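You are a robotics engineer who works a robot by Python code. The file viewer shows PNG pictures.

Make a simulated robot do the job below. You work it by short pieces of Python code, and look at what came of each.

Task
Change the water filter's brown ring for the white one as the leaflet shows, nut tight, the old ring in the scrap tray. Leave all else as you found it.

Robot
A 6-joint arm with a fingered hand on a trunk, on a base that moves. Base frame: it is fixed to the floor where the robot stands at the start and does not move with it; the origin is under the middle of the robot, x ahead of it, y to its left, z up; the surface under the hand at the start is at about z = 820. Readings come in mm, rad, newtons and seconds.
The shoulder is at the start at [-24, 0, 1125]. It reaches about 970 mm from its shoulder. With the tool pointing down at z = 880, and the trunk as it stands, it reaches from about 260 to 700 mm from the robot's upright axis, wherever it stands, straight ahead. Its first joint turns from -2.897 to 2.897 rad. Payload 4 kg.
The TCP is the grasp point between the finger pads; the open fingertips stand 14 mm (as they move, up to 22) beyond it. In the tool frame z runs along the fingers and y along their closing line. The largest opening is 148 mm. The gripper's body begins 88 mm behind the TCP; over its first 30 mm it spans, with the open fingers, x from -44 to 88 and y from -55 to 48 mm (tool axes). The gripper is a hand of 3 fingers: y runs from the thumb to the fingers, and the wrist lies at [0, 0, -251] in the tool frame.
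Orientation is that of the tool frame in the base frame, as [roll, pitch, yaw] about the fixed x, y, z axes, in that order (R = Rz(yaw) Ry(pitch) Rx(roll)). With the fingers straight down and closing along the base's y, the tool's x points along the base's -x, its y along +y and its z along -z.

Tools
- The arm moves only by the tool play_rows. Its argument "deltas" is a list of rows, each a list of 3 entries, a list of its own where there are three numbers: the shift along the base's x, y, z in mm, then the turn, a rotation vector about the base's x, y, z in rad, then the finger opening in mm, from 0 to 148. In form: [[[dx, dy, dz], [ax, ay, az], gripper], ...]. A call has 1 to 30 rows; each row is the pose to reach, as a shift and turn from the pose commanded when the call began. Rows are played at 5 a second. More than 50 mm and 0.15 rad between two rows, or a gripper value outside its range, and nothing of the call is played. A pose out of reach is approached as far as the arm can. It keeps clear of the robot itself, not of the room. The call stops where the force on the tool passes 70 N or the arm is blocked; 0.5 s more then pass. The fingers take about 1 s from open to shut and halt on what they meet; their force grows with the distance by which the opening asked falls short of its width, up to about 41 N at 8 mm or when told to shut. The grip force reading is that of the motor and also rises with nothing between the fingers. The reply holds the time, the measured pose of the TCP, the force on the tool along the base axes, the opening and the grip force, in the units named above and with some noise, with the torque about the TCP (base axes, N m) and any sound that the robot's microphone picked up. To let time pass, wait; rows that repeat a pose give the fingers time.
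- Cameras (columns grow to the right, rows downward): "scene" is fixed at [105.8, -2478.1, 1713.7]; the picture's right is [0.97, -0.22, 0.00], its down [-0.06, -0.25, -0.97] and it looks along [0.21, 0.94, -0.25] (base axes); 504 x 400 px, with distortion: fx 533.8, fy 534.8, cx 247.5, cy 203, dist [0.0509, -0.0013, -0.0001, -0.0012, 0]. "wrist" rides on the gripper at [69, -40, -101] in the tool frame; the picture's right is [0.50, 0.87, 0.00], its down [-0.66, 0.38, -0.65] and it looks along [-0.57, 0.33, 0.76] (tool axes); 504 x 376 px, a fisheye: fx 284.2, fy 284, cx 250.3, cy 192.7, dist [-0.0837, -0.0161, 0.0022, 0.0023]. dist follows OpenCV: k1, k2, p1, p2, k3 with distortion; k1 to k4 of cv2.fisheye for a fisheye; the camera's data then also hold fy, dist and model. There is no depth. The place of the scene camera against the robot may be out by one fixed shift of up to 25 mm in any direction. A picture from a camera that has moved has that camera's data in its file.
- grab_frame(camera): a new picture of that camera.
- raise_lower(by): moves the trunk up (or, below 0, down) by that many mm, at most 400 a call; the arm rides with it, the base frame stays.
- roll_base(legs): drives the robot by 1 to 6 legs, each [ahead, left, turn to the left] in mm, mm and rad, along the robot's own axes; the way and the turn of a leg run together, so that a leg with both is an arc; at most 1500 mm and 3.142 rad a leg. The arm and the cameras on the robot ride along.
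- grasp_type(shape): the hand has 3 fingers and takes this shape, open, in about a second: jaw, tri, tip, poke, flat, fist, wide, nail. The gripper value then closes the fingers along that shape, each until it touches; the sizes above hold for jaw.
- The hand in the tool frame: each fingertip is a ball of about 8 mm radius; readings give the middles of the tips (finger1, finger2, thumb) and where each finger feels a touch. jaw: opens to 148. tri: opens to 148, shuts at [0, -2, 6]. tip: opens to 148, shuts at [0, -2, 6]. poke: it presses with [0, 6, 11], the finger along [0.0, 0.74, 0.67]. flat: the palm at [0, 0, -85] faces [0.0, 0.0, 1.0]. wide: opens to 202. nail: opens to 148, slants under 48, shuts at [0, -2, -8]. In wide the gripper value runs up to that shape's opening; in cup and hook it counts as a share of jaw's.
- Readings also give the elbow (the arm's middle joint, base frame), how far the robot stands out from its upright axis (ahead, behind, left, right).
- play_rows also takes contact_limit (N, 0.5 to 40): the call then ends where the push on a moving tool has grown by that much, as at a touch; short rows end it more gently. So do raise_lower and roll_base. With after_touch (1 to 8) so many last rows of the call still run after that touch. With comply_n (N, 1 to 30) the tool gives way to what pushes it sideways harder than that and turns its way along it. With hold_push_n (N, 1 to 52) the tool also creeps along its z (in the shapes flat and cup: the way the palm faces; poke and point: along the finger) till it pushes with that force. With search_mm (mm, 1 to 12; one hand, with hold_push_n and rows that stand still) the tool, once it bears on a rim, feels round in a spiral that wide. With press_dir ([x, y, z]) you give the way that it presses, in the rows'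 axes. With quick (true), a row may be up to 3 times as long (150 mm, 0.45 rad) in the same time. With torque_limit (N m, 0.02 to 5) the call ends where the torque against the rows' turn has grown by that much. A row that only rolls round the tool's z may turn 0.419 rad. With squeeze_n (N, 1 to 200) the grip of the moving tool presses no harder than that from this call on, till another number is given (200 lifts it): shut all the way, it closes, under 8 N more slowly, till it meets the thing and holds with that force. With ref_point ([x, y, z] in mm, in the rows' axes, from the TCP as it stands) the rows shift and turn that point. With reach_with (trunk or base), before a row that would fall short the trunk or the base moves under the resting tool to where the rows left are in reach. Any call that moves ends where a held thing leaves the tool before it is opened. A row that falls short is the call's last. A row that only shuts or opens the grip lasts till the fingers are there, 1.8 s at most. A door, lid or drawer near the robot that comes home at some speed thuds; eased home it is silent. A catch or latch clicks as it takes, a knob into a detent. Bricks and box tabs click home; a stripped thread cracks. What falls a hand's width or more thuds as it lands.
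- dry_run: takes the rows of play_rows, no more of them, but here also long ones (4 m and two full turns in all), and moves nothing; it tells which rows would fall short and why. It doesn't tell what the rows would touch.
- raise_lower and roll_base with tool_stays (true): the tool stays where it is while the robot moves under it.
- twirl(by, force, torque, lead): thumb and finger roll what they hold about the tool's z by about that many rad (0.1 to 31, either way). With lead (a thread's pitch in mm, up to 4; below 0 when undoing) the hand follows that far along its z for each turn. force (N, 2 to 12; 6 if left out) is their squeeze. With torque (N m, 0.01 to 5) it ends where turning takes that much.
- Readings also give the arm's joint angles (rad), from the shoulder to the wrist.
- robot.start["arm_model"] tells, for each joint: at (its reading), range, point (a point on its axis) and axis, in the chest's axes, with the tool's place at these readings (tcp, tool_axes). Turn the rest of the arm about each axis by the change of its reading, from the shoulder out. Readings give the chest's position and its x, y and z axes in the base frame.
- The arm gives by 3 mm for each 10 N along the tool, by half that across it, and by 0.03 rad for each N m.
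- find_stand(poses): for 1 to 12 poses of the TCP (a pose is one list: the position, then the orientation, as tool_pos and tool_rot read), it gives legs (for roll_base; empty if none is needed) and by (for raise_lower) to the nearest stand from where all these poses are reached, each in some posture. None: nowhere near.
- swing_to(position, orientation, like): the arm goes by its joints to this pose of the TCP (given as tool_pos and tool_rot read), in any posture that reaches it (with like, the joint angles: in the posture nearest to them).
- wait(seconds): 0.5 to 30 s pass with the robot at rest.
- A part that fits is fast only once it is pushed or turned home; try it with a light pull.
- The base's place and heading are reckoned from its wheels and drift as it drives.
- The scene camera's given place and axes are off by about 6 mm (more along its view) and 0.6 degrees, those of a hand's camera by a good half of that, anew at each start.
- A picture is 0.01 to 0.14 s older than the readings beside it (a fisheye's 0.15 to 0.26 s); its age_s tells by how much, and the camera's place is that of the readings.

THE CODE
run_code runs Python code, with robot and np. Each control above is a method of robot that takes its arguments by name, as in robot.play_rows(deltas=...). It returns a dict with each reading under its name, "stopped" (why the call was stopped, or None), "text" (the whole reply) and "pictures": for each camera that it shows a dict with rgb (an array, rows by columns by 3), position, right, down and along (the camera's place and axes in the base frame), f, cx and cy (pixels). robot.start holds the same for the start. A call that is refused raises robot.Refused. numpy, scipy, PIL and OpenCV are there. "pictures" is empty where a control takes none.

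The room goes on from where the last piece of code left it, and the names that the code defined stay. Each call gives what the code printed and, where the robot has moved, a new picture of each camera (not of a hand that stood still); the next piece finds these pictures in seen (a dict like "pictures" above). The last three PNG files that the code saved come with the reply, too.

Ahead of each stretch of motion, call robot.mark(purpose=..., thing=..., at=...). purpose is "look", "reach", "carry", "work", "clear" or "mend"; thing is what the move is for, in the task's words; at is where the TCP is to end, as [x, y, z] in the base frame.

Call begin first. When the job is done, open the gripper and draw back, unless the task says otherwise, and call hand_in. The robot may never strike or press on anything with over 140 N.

Request:
begin()

```text
The code runs in /workdir/runs/start0.
time_s: 0.0
tool_pos: [358.9, 220.6, 1172.2]
tool_rot: [-3.142, -0.001, -3.141]
ft_force: [0.2, 0.7, -0.2]
moment: [-0.03, 0.01, -0.03]
opening: 147.9
gripper_force: 0.0
shape: jaw
fingertips: [[71.7, 41.3, 6.0], [-70.7, 41.2, 6.7], [-0.2, -81.6, 6.0]]
joint angles: [-0.576, 0.059, 0.0, 1.698, -0.075, 1.272, -0.977]
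elbow: [79.4, 30.8, 1490.7]
trunk travel left (down, up): [-275.0, 42.0]
robot x, y, heading: [-3.5, 0.1, 0.0]
stands out: [442.0, 278.0, 330.0, 260.0]
chest position: [-54.6, 0.4, 1128.2]
chest axes: [[0.9912, 0.0, -0.1322], [0.0, 1.0, 0.0], [0.1322, 0.0, 0.9912]]
at 0 s; pictures: scene, wrist
```

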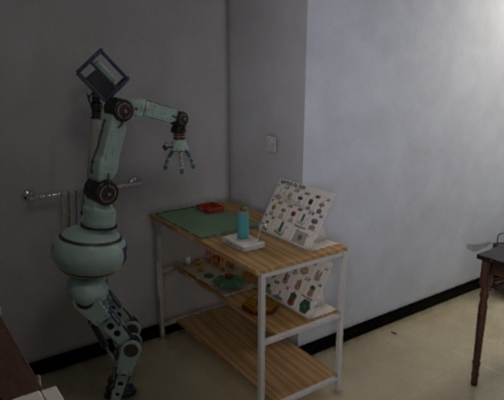

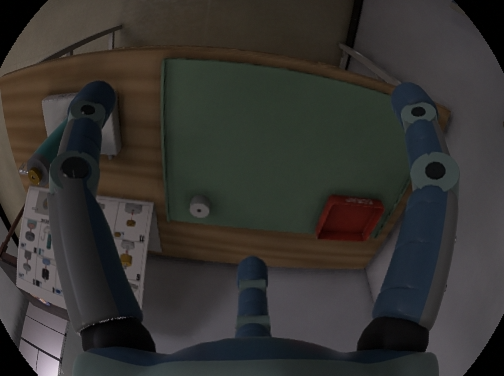

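```python
from PIL import Image
import cv2, json
print(robot.start.keys())
for k,v in robot.start.items():
    if k not in('pictures','text'): print(k, v)
for c,p in robot.start['pictures'].items():
    print(c,{k:v for k,v in p.items() if k!='rgb'})
def save(p,name,box=None,s=3):
    im=Image.fromarray(p['rgb'] if isinstance(p,dict) else p)
    if box: im=im.crop(box)
    im=im.resize((int(im.width*s),int(im.height*s)),Image.LANCZOS); im.save(name)
P0=robot.start['pictures']
save(P0['scene'],'s0.png',(140,160,360,340),6)
save(P0['wrist'],'w0.png',None,3)
```

```text
dict_keys(['stopped', 'text', 'time_s', 'tool_pos', 'tool_rot', 'ft_force', 'moment', 'opening', 'gripper_force', 'shape', 'fingertips', 'joint angles', 'elbow', 'trunk travel left (down, up)', 'robot x, y, heading', 'stands out', 'chest position', 'chest axes', 'pictures', 'arm_model'])
stopped None
time_s 0.0
tool_pos [358.9, 220.6, 1172.2]
tool_rot [-3.142, -0.001, -3.141]
ft_force [0.2, 0.7, -0.2]
moment [-0.03, 0.01, -0.03]
opening 147.9
gripper_force 0.0
shape jaw
fingertips [[71.7, 41.3, 6.0], [-70.7, 41.2, 6.7], [-0.2, -81.6, 6.0]]
joint angles [-0.576, 0.059, 0.0, 1.698, -0.075, 1.272, -0.977]
elbow [79.4, 30.8, 1490.7]
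trunk travel left (down, up) [-275.0, 42.0]
robot x, y, heading [-3.5, 0.1, 0.0]
stands out [442.0, 278.0, 330.0, 260.0]
chest position [-54.6, 0.4, 1128.2]
chest axes [[0.9912, 0.0, -0.1322], [0.0, 1.0, 0.0], [0.1322, 0.0, 0.9912]]
arm_model {'at': [-0.57561, 0.05952, 0.0, 1.69855, -0.07557, 1.27235, -0.97669], 'range': [[-2.86234, 2.86234], [-1.46608, 2.05949], [0.0, 0.0], [0.03491, 2.56563], [-2.86234, 2.86234], [-2.00713, 2.00713], [-3.00197, 3.00197]], 'point': [[30.0, 0.0, -167.5], [30.0, 0.0, 0.0], [35.6, 3.6, 112.1], [80.5, 32.8, 371.5], [177.6, 95.8, 388.2], [371.3, 221.5, 344.5], [380.6, 221.5, 275.1]], 'axis': [[0.0, 0.0, -1.0], [-0.5444, 0.8388, 0.0], [0.0, 0.0, 0.0], [-0.5444, 0.8388, 0.0], [0.8242, 0.5349, -0.1862], [-0.5546, 0.8288, -0.0742], [0.1328, 0.0001, -0.9911]], 'slides': [False, False, False, False, False, False, False], 'tcp': [404.6, 221.5, 96.0], 'tool_axes': [[-0.9911, 0.0003, -0.1328], [0.0003, 1.0, 0.0001], [0.1328, 0.0001, -0.9911]]}
scene {'position': array([  105.8, -2478.1,  1713.7]), 'right': array([ 0.975, -0.222,  0.   ]), 'down': array([-0.0564, -0.2476, -0.9672]), 'along': array([ 0.2147,  0.9431, -0.254 ]), 'f': 533.8, 'cx': 247.5, 'cy': 203.0, 'fy': 534.8, 'dist': array([ 0.0509, -0.0013, -0.0001, -0.0012,  0.    ]), 'model': 'radial', 'age_s': 0.112}
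wrist {'position': array([ 291.1,  181.2, 1271.3]), 'right': array([-4.986e-01,  8.669e-01, -2.000e-04]), 'down': array([0.6564, 0.3777, 0.6529]), 'along': array([ 0.566 ,  0.3254, -0.7574]), 'f': 284.2, 'cx': 250.3, 'cy': 192.7, 'fy': 284.0, 'dist': array([-0.0837, -0.0161,  0.0022,  0.0023]), 'model': 'fisheye', 'age_s': 0.201}
at 0 s; pictures: s0.png, w0.png
```

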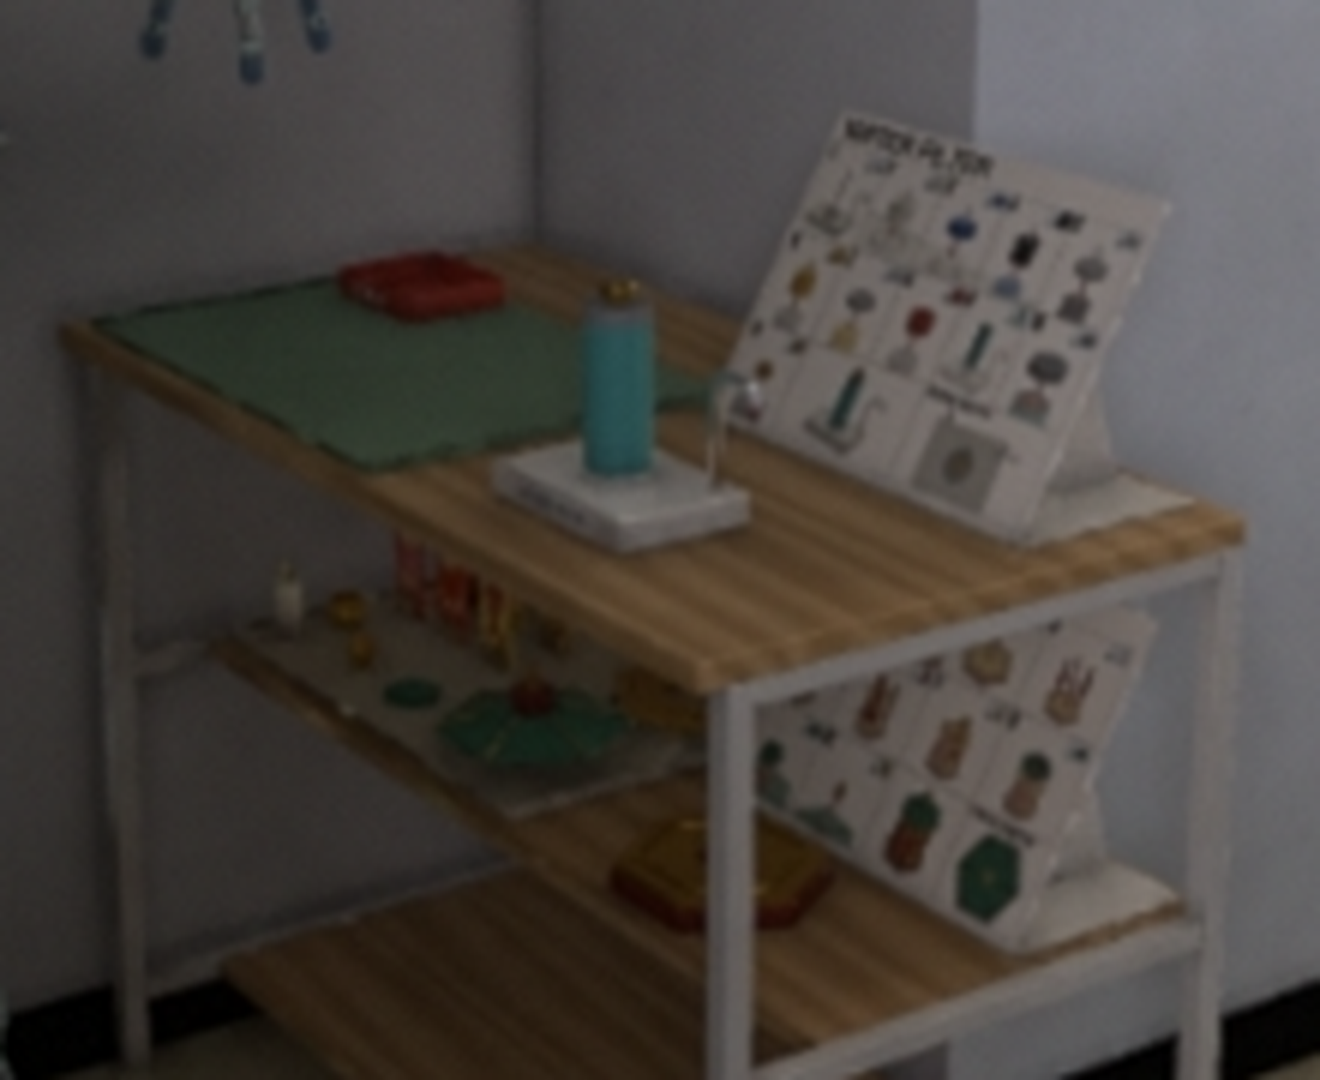

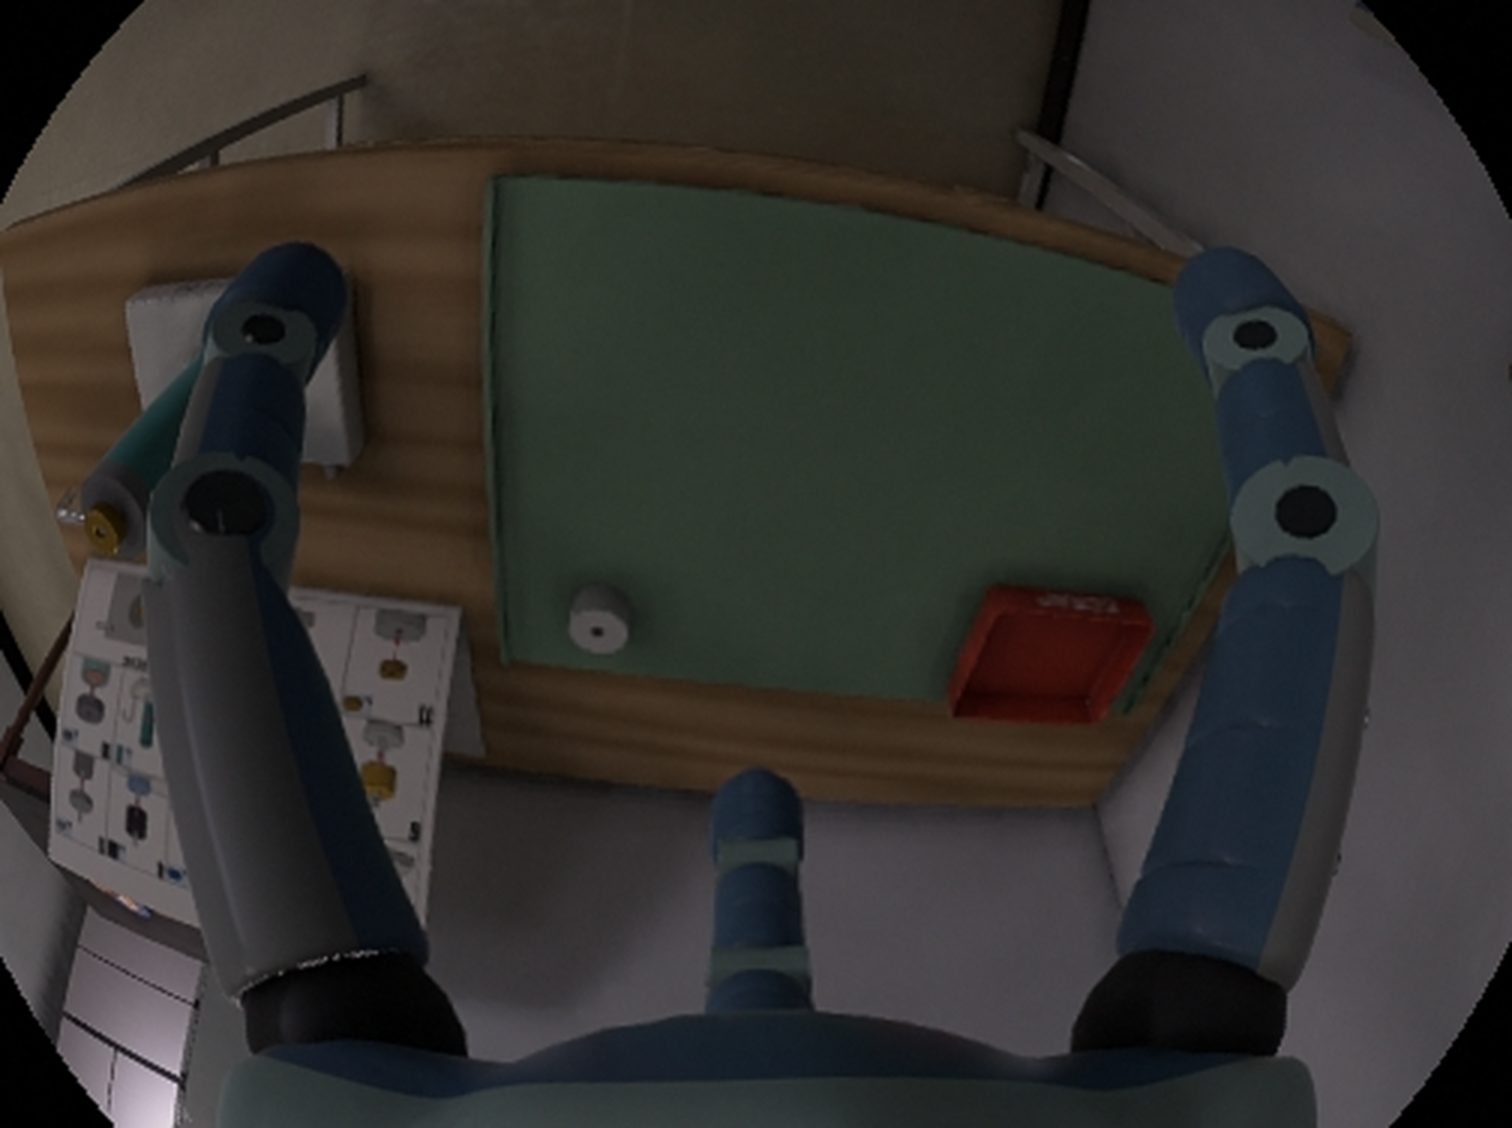

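```python
from scipy.spatial.transform import Rotation as Rot
def camR(p): return np.array([p['right'],p['down'],p['along']])
def ray(p,u,v):
    K=np.array([[p['f'],0,p['cx']],[0,p['fy'],p['cy']],[0,0,1.]])
    if p['model']=='fisheye':
        x=(u-p['cx'])/p['f']; y=(v-p['cy'])/p['fy']; rd=np.hypot(x,y); k=p['dist']; th=rd
        for i in range(30):
            f=th*(1+k[0]*th**2+k[1]*th**4+k[2]*th**6+k[3]*th**8)-rd
            df=1+3*k[0]*th**2+5*k[1]*th**4+7*k[2]*th**6+9*k[3]*th**8
            th-=f/df
        d=np.array([np.sin(th)*x/max(rd,1e-9),np.sin(th)*y/max(rd,1e-9),np.cos(th)])
    else:
        n=cv2.undistortPoints(np.array([[[u,v]]],float),K,np.array(p['dist']))[0,0]
        d=np.array([n[0],n[1],1.]); d/=np.linalg.norm(d)
    d=camR(p).T@d
    return np.array(p['position'],float), d/np.linalg.norm(d)
def proj(p,X):
    X=np.atleast_2d(np.array(X,float)); c=(X-p['position'])@camR(p).T
    if p['model']=='fisheye':
        r=np.hypot(c[:,0],c[:,1]); th=np.arctan2(r,c[:,2]); k=p['dist']
        rd=th*(1+k[0]*th**2+k[1]*th**4+k[2]*th**6+k[3]*th**8)
        x=c[:,0]/np.maximum(r,1e-9)*rd; y=c[:,1]/np.maximum(r,1e-9)*rd
    else:
        x=c[:,0]/c[:,2]; y=c[:,1]/c[:,2]; r2=x*x+y*y; k=p['dist']
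        s=1+k[0]*r2+k[1]*r2**2+k[4]*r2**3
        x,y=x*s+2*k[2]*x*y+k[3]*(r2+2*x*x), y*s+k[2]*(r2+2*y*y)+2*k[3]*x*y
    return np.stack([p['f']*x+p['cx'],p['fy']*y+p['cy']],1)
def onz(p,u,v,z):
    o,d=ray(p,u,v); return o+d*(z-o[2])/d[2]
def tri(obs):
    A=np.zeros((3,3));b=np.zeros(3);rs=[]
    for p,u,v in obs:
        o,d=ray(p,u,v); M=np.eye(3)-np.outer(d,d); A+=M;b+=M@o; rs.append((o,d))
    X=np.linalg.solve(A,b)
    return X,[round(float(np.linalg.norm(np.cross(X-o,d))),1) for o,d in rs]
def avg(cam,n=6):
    ps=[robot.grab_frame(camera=cam)['pictures'][cam] for i in range(n)]
    p=dict(ps[-1]); p['rgb']=np.clip(np.mean([q['rgb'].astype(float) for q in ps],0)+.5,0,255).astype(np.uint8); return p
np.set_printoptions(precision=1,suppress=True)
S0=avg('scene',12); W0=avg('wrist',8)
def sc(x,y): return (140+x/6-.5,160+y/6-.5)
def wc(x,y): return (x/3-.5,y/3-.5)
print('nut',tri([(S0,*sc(620,285)),(W0,*wc(100,532))]))
print('mat corner',tri([(S0,*sc(370,472)),(W0,*wc(490,176))]))
print('table corner',tri([(S0,*sc(58,322)),(W0,*wc(1352,335))]))
print('table corner2',tri([(S0,*sc(535,245)),(W0,*wc(1095,805))]))
print('base corner',tri([(S0,*sc(622,522)),(W0,*wc(128,300))]))
print('leaflet BR',tri([(S0,*sc(1025,545)),(W0,*wc(90,560))]))
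print('leaflet TR',tri([(S0,*sc(1170,205)),(W0,*wc(50,860))]))
for n,(x,y,z) in dict(ring=(598,632,845),ringb=(600,600,822),tray1=(990,588,845),tray2=(1148,598,845),tray3=(1105,720,845),tray4=(950,715,845),LBL=(460,607,822),mat=(505,662,822)).items():
    print(n,onz(W0,*wc(x,y),z))
def enh(rgb,g=0.7): return (255*(rgb/255.)**g).astype(np.uint8)
save(enh(S0['rgb']),'s0.png',(210,170,350,270),10)
save(enh(W0['rgb'])[::-1,::-1].copy(),'w0.png',(254,50,504,300),5)
```

```text
nut (array([ 634.3,  -18.7, 1022.4]), [12.9, 12.9])
mat corner (array([444.6, 106.4, 844. ]), [7.0, 7.0])
table corner (array([216.4, 595.7, 858. ]), [2.5, 2.5])
table corner2 (array([723.8, 831.8, 836.5]), [14.7, 14.7])
base corner (array([ 609.8, -124.2,  859.2]), [13.3, 13.3])
leaflet BR (array([ 929.1, -184.7,  832.5]), [13.6, 13.6])
leaflet TR (array([1066.9, -132.1, 1091.1]), [12.3, 12.3])
ring [706.8 294.  845. ]
ringb [698.5 288.7 822. ]
tray1 [534.7 510.  845. ]
tray2 [478.6 628.4 845. ]
tray3 [596.8 704.8 845. ]
tray4 [654.6 571.6 845. ]
LBL [760.7 196.5 822. ]
mat [799.6 247.1 822. ]
at 0 s; pictures: s0.png, w0.png
```

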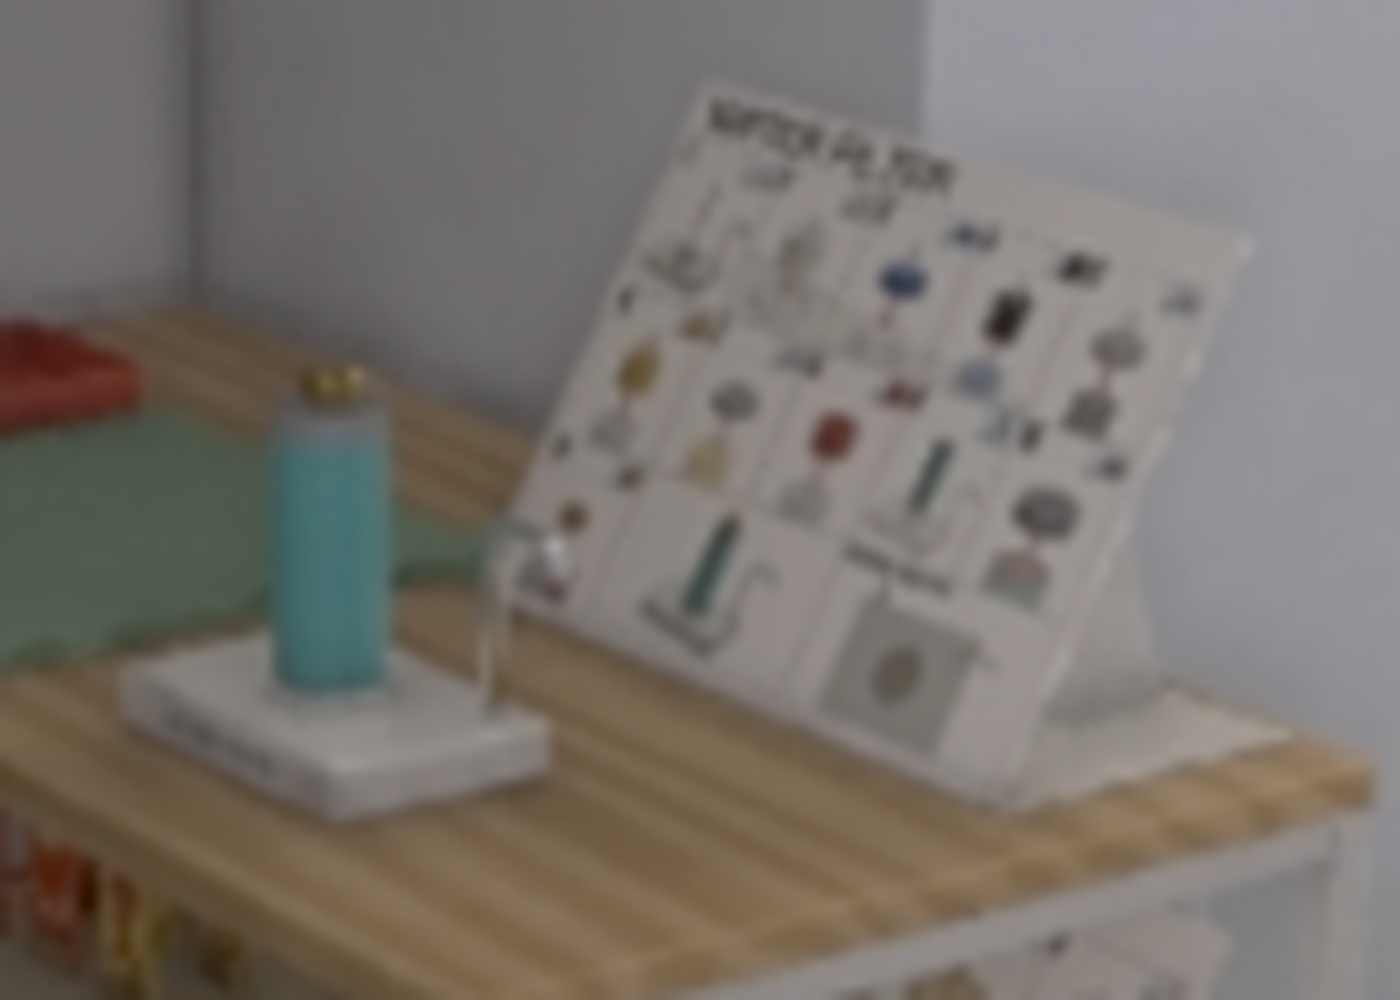

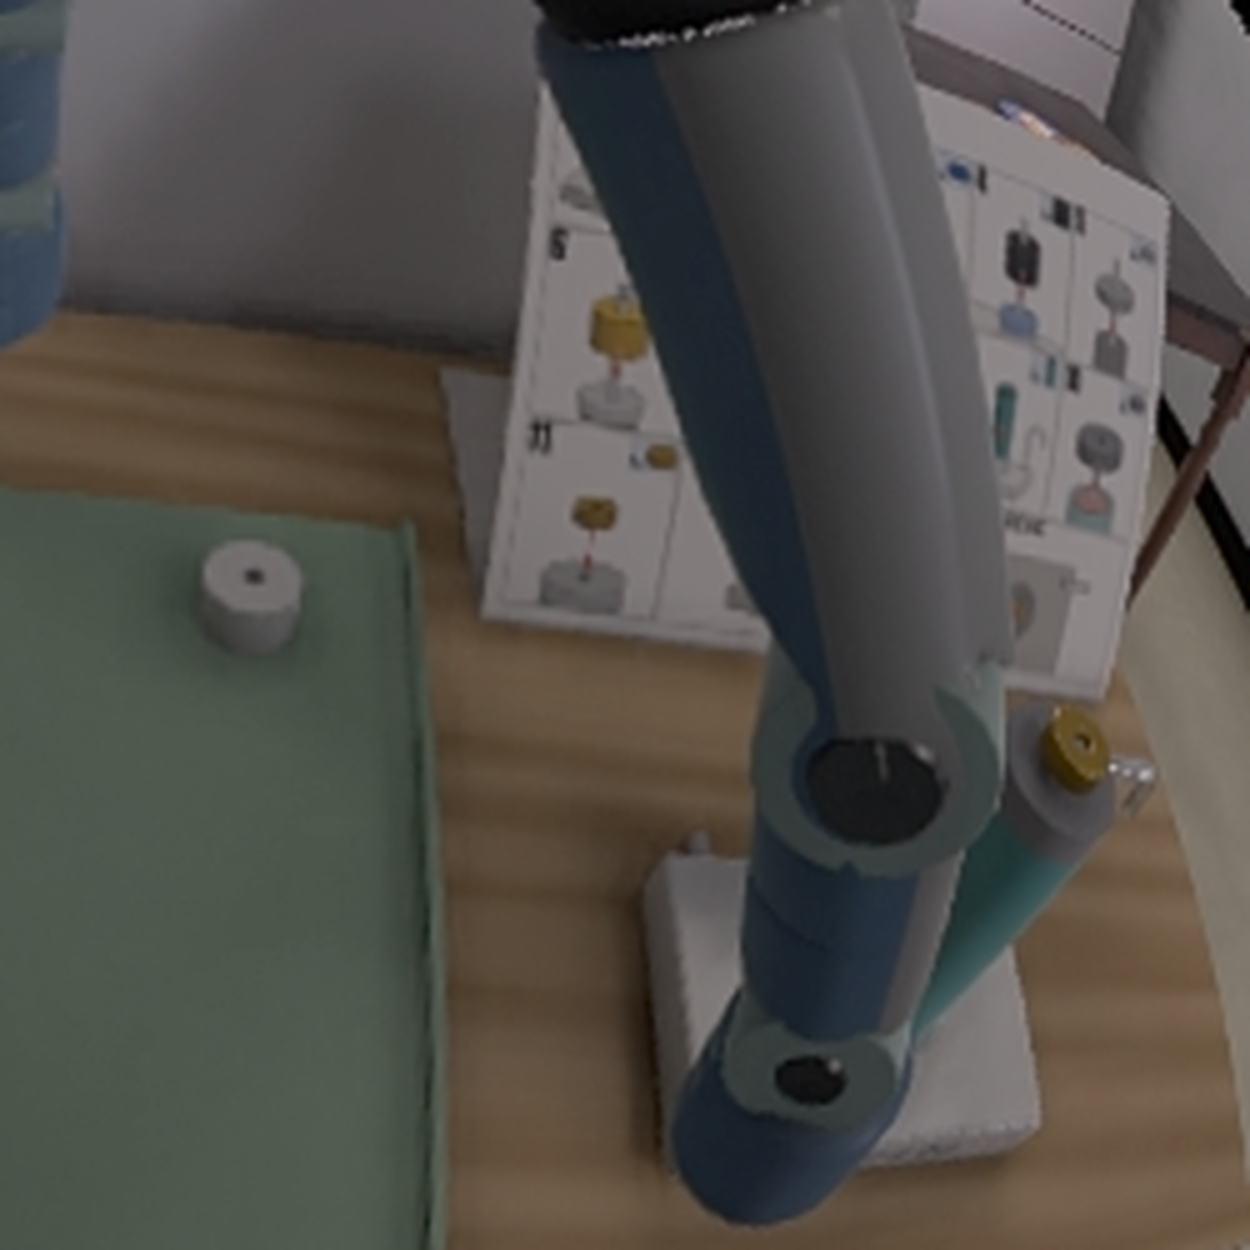

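```python
import math
# table edge from wrist picture
for x,y in [(300,150),(500,140),(700,150),(900,175),(1100,225),(1352,335),(10,228)]:
    print('edge',onz(W0,*wc(x,y),820))
for x,y in [(490,176),(505,662),(1130,712),(1170,280)]:
    print('mat',onz(W0,*wc(x,y),822))
for x,y in [(128,300),(352,270),(350,462)]:
    print('base',onz(W0,*wc(x,y),848))
dn=[-math.pi,0,-math.pi]
poses=[[[634,-19,1230],dn],[[634,-19,870],dn],[[705,292,840],dn],[[565,604,870],dn],[[520,200,840],dn],[[430,400,840],dn]]
try:
    r=robot.find_stand(poses=poses); print(r['text'])
except Exception as e:
    print(e)
    r=robot.find_stand(poses=[p[0]+p[1] for p in poses]); print(r['text'])
save(enh(S0['rgb']),'s0.png',(0,30,260,400),3.5)
```

```text
edge [470.9 -24.  820. ]
edge [423.1  98.7 820. ]
edge [381.9 201.4 820. ]
edge [339.1 300.4 820. ]
edge [292.8 414.3 820. ]
edge [212.3 632.7 820. ]
edge [ 602.1 -334.1  820. ]
mat [444.8 103.1 822. ]
mat [799.6 247.1 822. ]
mat [593.7 748.8 822. ]
mat [290.2 474.8 822. ]
base [ 601.5 -127.1  848. ]
base [519.5  50.2 848. ]
base [650.2  87.2 848. ]
a pose must be a list of 6 entries
legs: [[225.0, 150.0, 0.0]]
by: 0.0
at 0 s; pictures: scene, wrist, s0.png
```

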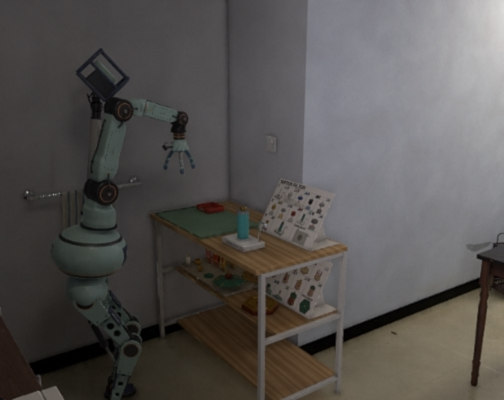

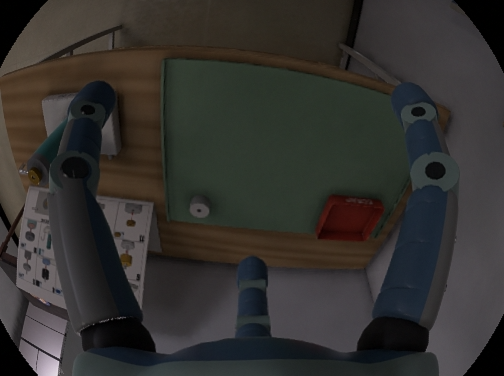

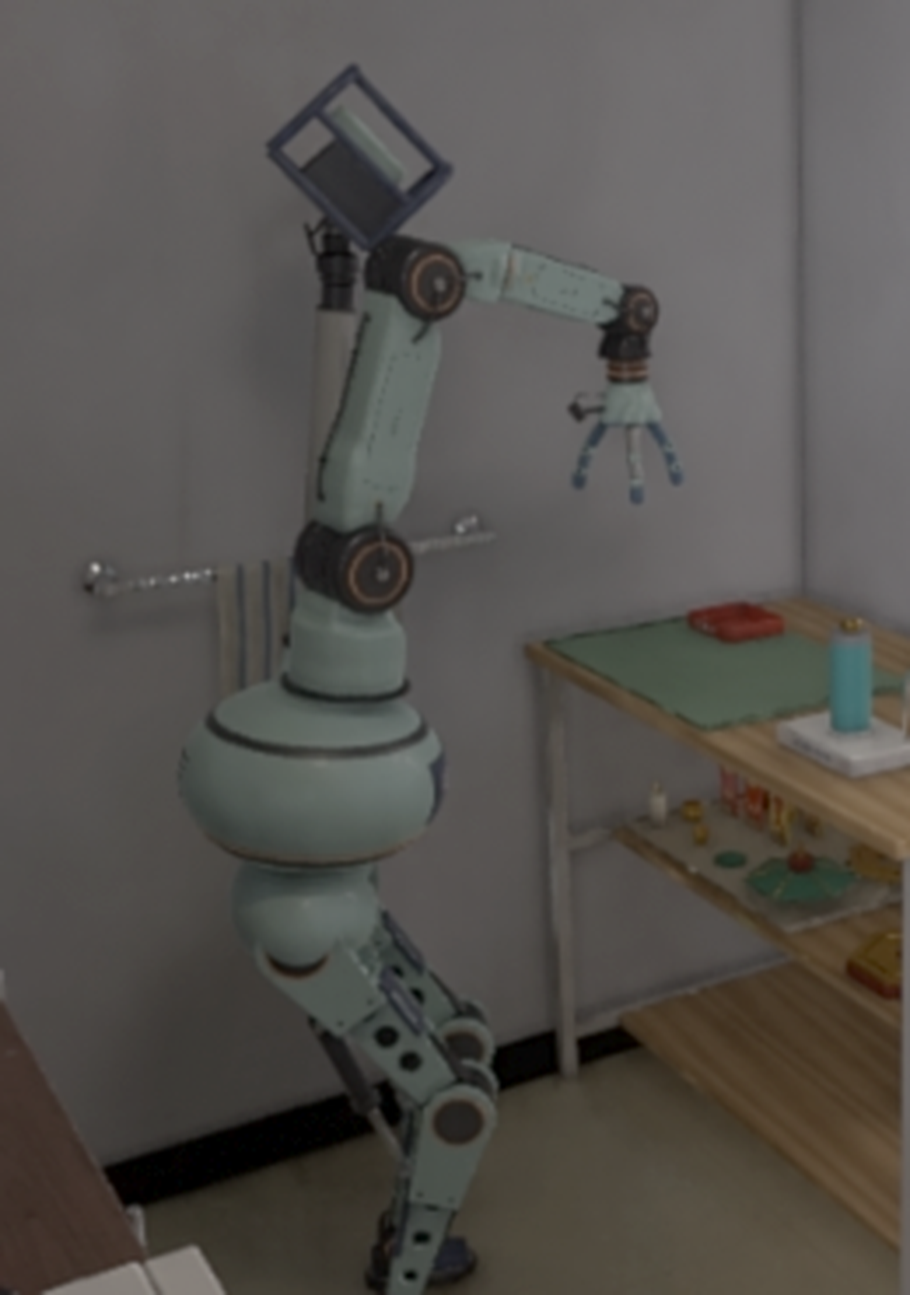

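```python
robot.mark(purpose="reach",thing="water filter",at=[484,311,1172])
r=robot.roll_base(legs=[[125,90,0]])
print(r['text'])
W1=avg('wrist',6)
save(enh(W1['rgb'])[::-1,::-1].copy(),'w1.png',None,3)
```

```text
time_s: 1.8
tool_pos: [486.5, 307.1, 1171.7]
tool_rot: [3.141, -0.001, 3.133]
ft_force: [0.3, 0.8, -1.1]
moment: [-0.01, -0.04, 0.0]
opening: 147.9
gripper_force: 0.1
shape: jaw
fingertips: [[71.7, 41.3, 6.0], [-70.7, 41.2, 6.7], [-0.2, -81.6, 6.0]]
joint angles: [-0.576, 0.059, 0.0, 1.698, -0.075, 1.272, -0.977]
elbow: [197.9, 123.1, 1489.4]
trunk travel left (down, up): [-275.0, 42.0]
robot x, y, heading: [126.8, 89.2, -0.01]
stands out: [443.0, 277.0, 331.0, 260.0]
chest position: [69.8, 88.0, 1128.0]
chest axes: [[0.9911, -0.0085, -0.1328], [0.0085, 1.0, -0.0003], [0.1328, -0.0008, 0.9911]]
at 2 s; pictures: scene, wrist, w1.png
```

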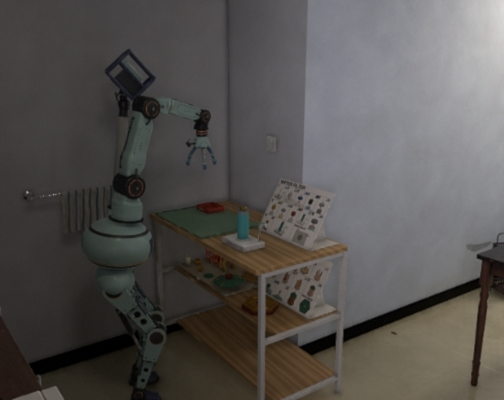

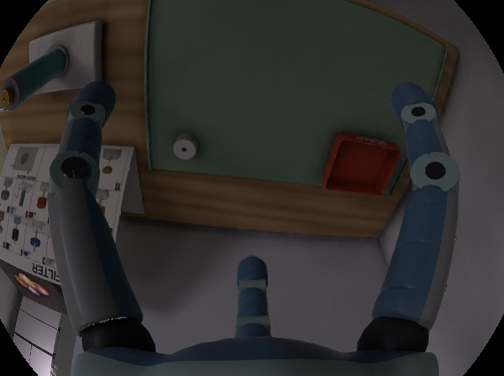

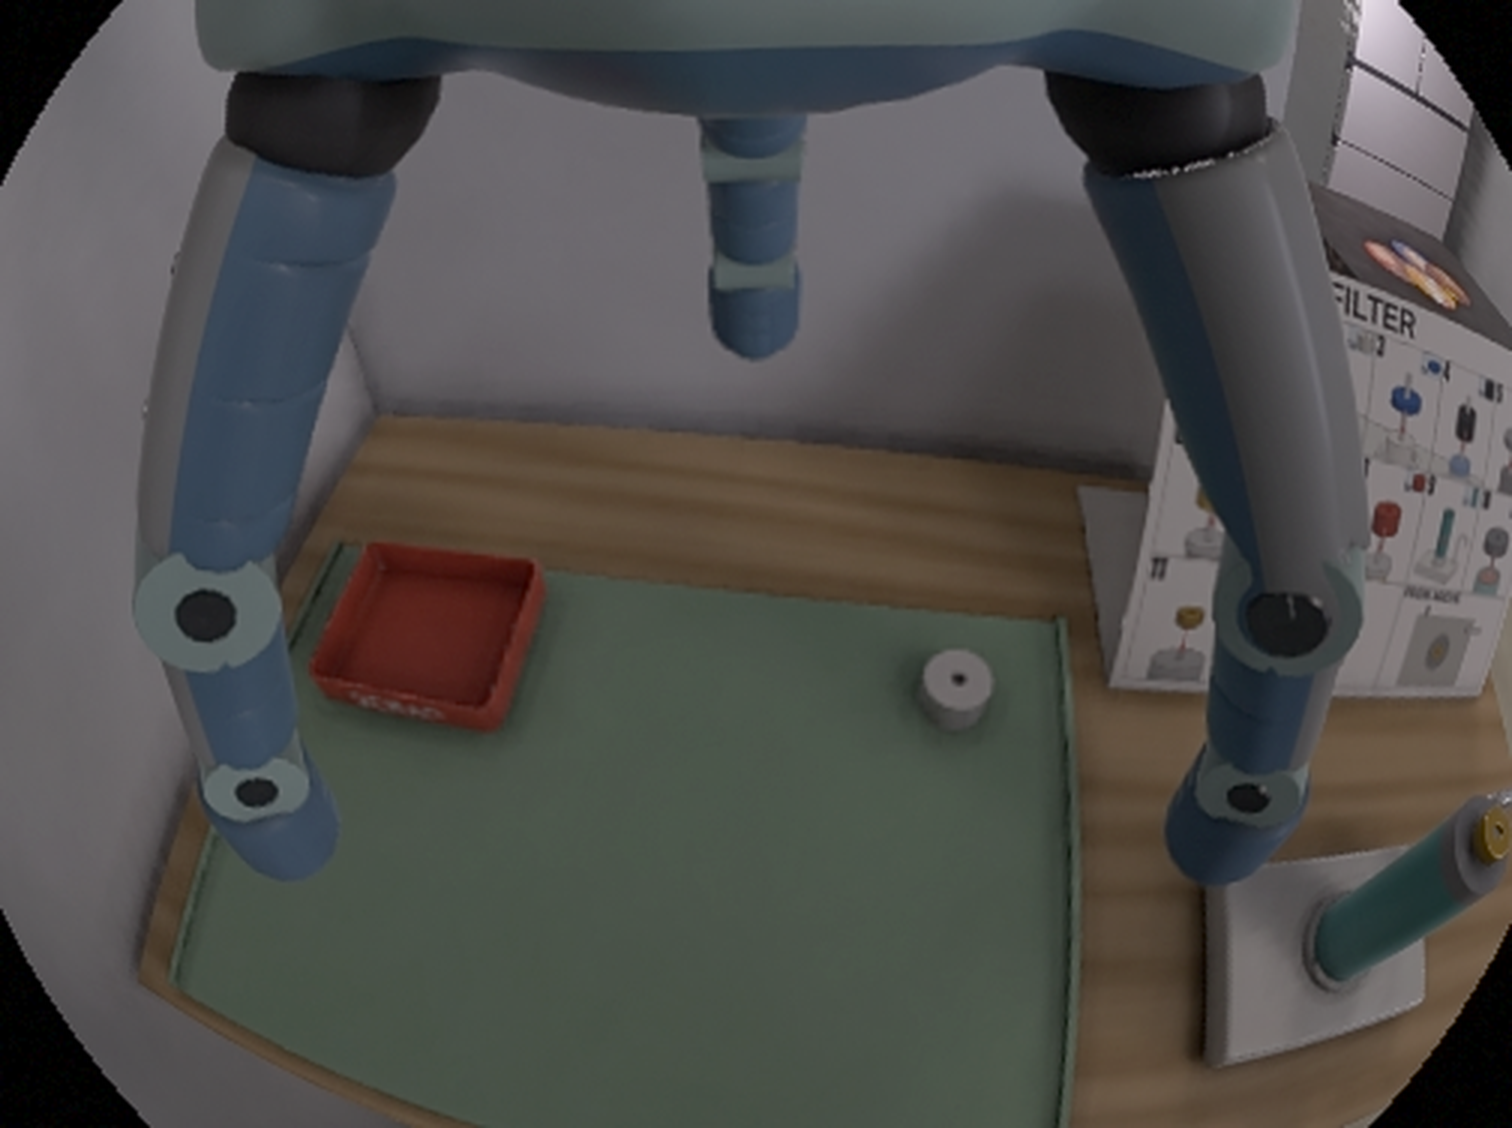

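```python
def wf(x,y,s=3,box=(0,0)):  # coords in 180-rotated, enlarged crop -> raw pixel
    return (503-(box[0]+x/s-.5),375-(box[1]+y/s-.5))
print('nut',tri([(W0,*wc(100,532)),(W1,*wf(1499,830))]))
print('ring',tri([(W0,*wc(598,632)),(W1,*wf(959,680))]))
LAST=r
def Rof(rpy): return Rot.from_euler('xyz',rpy).as_matrix()
CMD=dict(p=np.array(r['tool_pos'],float),R=Rof(r['tool_rot']),g=148.)
RDOWN=np.diag([-1.,1.,-1.])
def Rz(a): return Rot.from_rotvec([0,0,a]).as_matrix()
def brief(r):
    print('stop:',r['stopped'],'| t',r['time_s'],'pos',r['tool_pos'],'rot',r['tool_rot'],'F',r['ft_force'],'M',r['moment'],'open',r['opening'],'gf',r['gripper_force'])
    print('   tips',r['fingertips'],{k:v for k,v in r.items() if k not in KNOWN})
KNOWN=set(robot.start.keys())
def mkrows(wps,step=45.,astep=0.13):
    # wps: list of (p,R,g[,step]); straight pieces from the commanded pose
    p0,R0,g0=CMD['p'],CMD['R'],CMD['g']; rows=[]; pp,Rp,gp=p0,R0,g0
    for w in wps:
        p,R,g=w[:3]; st=w[3] if len(w)>3 else step
        p=pp if p is None else np.array(p,float); R=Rp if R is None else R; g=gp if g is None else g
        rv=Rot.from_matrix(R@Rp.T).as_rotvec()
        n=max(1,int(np.ceil(max(np.linalg.norm(p-pp)/st,np.linalg.norm(rv)/astep)-1e-6)))
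        for i in range(1,n+1):
            t=i/n; Ri=Rot.from_rotvec(rv*t).as_matrix()@Rp
            rows.append([list(map(float,pp+(p-pp)*t-p0)),list(map(float,Rot.from_matrix(Ri@R0.T).as_rotvec())),float(gp+(g-gp)*t)])
        pp,Rp,gp=p,R,g
    return rows,(pp,Rp,gp)
def sync(r,g=None):
    CMD['p']=np.array(r['tool_pos'],float); CMD['R']=Rof(r['tool_rot'])
    if g is not None: CMD['g']=g
def go(wps,step=45.,astep=0.13,full=False,**kw):
    global LAST
    rows,(p,R,g)=mkrows(wps,step,astep)
    r=robot.play_rows(deltas=rows,**kw); LAST=r
    if r['stopped'] or 'hold_push_n' in kw or 'comply_n' in kw: sync(r,g)
    else: CMD.update(p=p,R=R,g=g)
    if full: print(r['text'])
    else: brief(r)
    return r
def dry(wps,**kw):
    rows,_=mkrows(wps,1e4,10); r=robot.dry_run(deltas=rows); print(r['text'])
robot.mark(purpose="reach",thing="nut",at=[636,-15,1105])
r=go([([636,-15,1105],RDOWN,148)],full=True)
W2=avg('wrist',8)
save(enh(W2['rgb'])[::-1,::-1].copy(),'w2.png',None,3)
```

```text
nut (array([ 636.3,  -26. , 1005.5]), [0.8, 0.8])
ring (array([703.7, 292.8, 848.4]), [0.4, 0.4])
time_s: 4.1
tool_pos: [635.1, -17.6, 1103.3]
tool_rot: [-3.141, 0.001, -3.14]
ft_force: [0.2, 0.0, -0.2]
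moment: [0.01, -0.01, -0.01]
opening: 147.9
gripper_force: 0.1
shape: jaw
fingertips: [[71.7, 41.3, 6.0], [-70.7, 41.2, 6.7], [-0.2, -81.6, 6.0]]
joint angles: [0.199, 0.358, 0.0, 1.44, 0.028, 1.213, -1.787]
elbow: [307.1, 54.5, 1437.1]
joints allow a turn about the tool's z of: [4.712, -1.222]
trunk travel left (down, up): [-275.0, 42.0]
robot x, y, heading: [127.2, 89.4, -0.01]
stands out: [594.0, 278.0, 330.0, 260.0]
chest position: [69.4, 87.9, 1127.9]
chest axes: [[0.9912, -0.0083, -0.1321], [0.0084, 1.0, -0.0001], [0.1321, -0.0011, 0.9912]]
at 4 s; pictures: scene, wrist, w2.png
```

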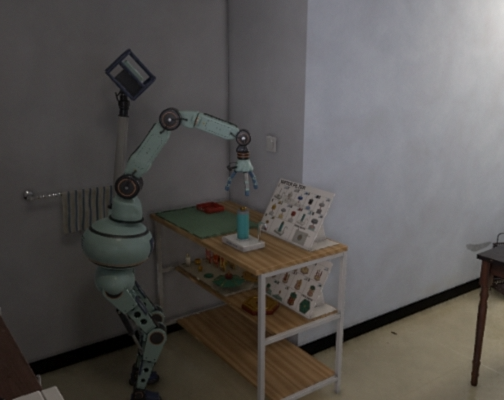

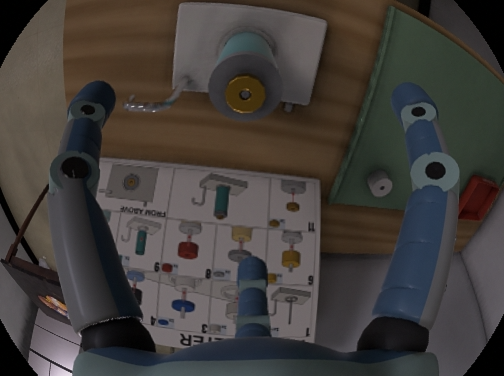

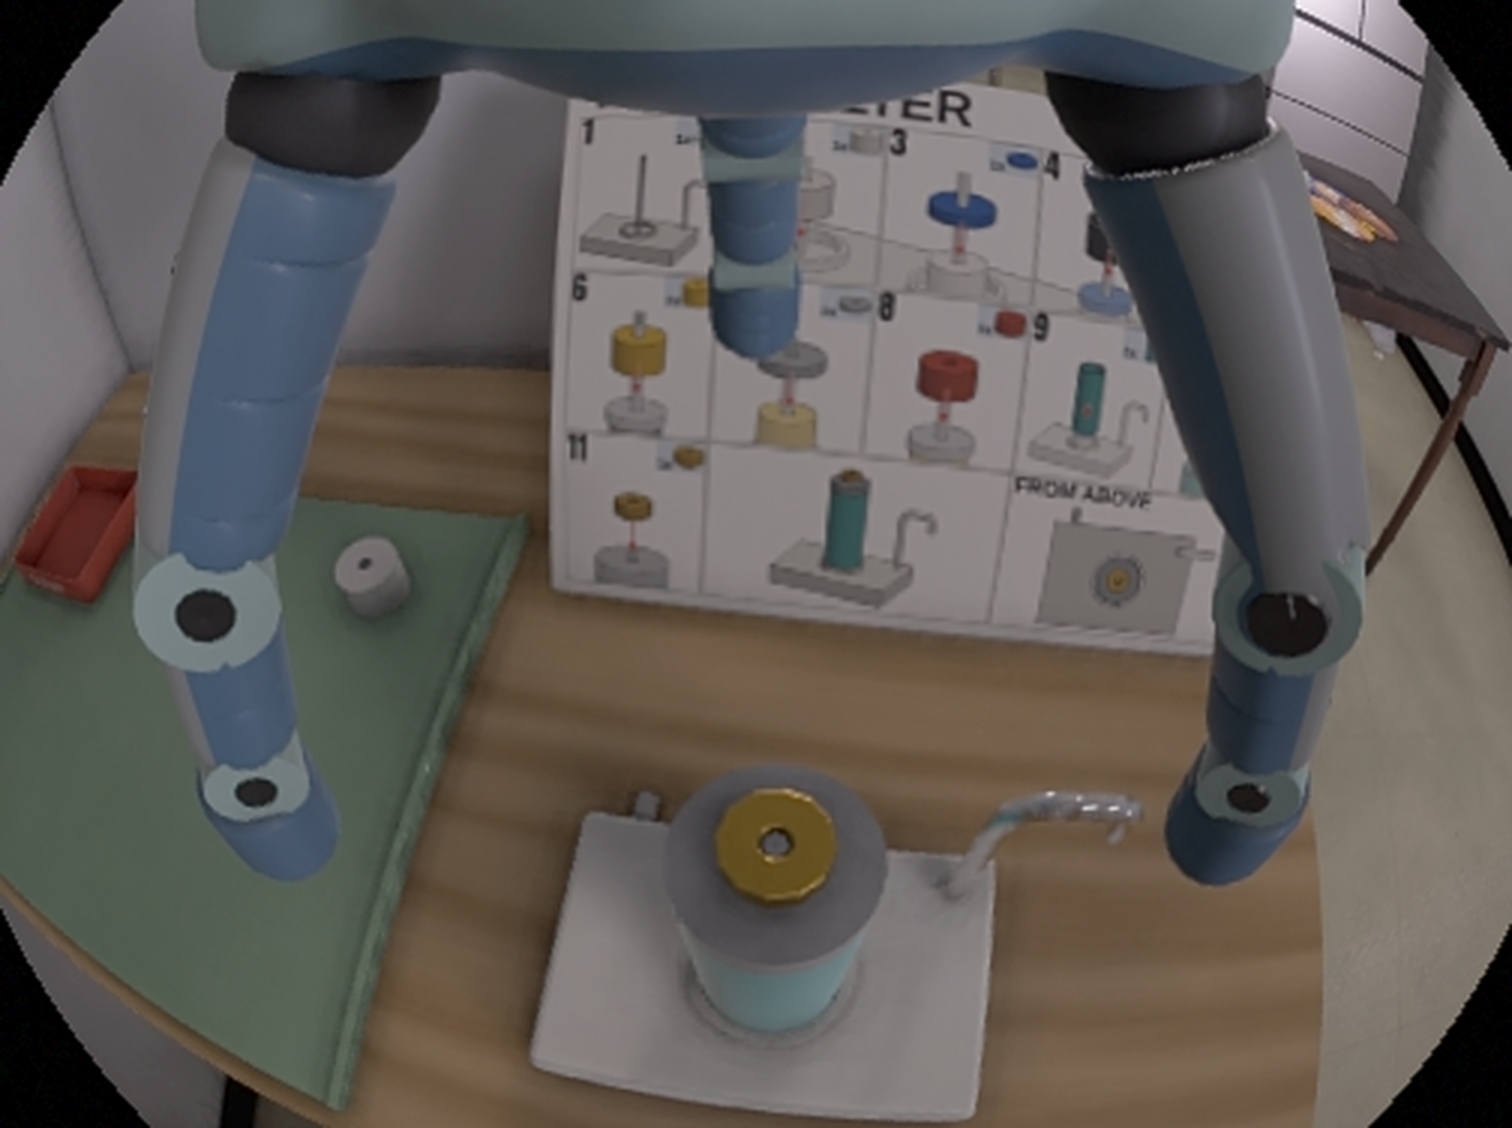

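```python
print('nut',tri([(W0,*wc(100,532)),(W1,*wf(1499,830)),(W2,*wf(776,845))]))
print('ring',tri([(W0,*wc(598,632)),(W1,*wf(959,680)),(W2,*wf(365,563))]))
BL,e=tri([(W0,*wc(460,607)),(W1,*wf(1112,686)),(W2,*wf(553,588))]); print('BL',BL,e)
BR,e=tri([(W0,*wc(90,560)),(W1,*wf(1482,695))]); print('BR',BR,e)
n3,e=tri([(W1,*wf(1406,400)),(W2,*wf(962,210))]); print('blue',n3,e)
ex=(BR-BL)/np.linalg.norm(BR-BL); ey=(n3-BL); ey-=ex*(ey@ex); ey/=np.linalg.norm(ey); print(ex*100,ey*100)
def rect(p,O,ex,ey,xr,yr,s):
    xs=np.arange(xr[0],xr[1],1/s); ys=np.arange(yr[1],yr[0],-1/s)
    X,Y=np.meshgrid(xs,ys); P=O+X[...,None]*ex+Y[...,None]*ey
    uv=proj(p,P.reshape(-1,3)).reshape(*X.shape,2).astype(np.float32)
    return cv2.remap(p['rgb'],uv[...,0],uv[...,1],cv2.INTER_LANCZOS4)
def st(a): return np.clip(a.astype(float)*1.7,0,255).astype(np.uint8)
Image.fromarray(st(rect(W2,BL,ex,ey,(-10,420),(-10,330),3.5))).save('l2.png')
Image.fromarray(st(rect(W1,BL,ex,ey,(-10,420),(-10,330),3))).save('l1.png')
Image.fromarray(st(rect(W0,BL,ex,ey,(-10,420),(-10,330),3))).save('l0.png')
```

```text
nut (array([ 633.6,  -24. , 1007.5]), [0.7, 1.4, 0.9])
ring (array([703. , 292.7, 849.6]), [0.5, 0.3, 0.4])
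BL [765.2 196.6 820.6] [2.1, 1.5, 0.9]
BR [ 907.6 -178.7  834. ] [2.7, 2.7]
blue [ 951.6   47.4 1019.3] [0.4, 0.4]
[ 35.5 -93.4   3.4] [49.  21.6 84.5]
at 4 s; pictures: l2.png, l1.png, l0.png
```

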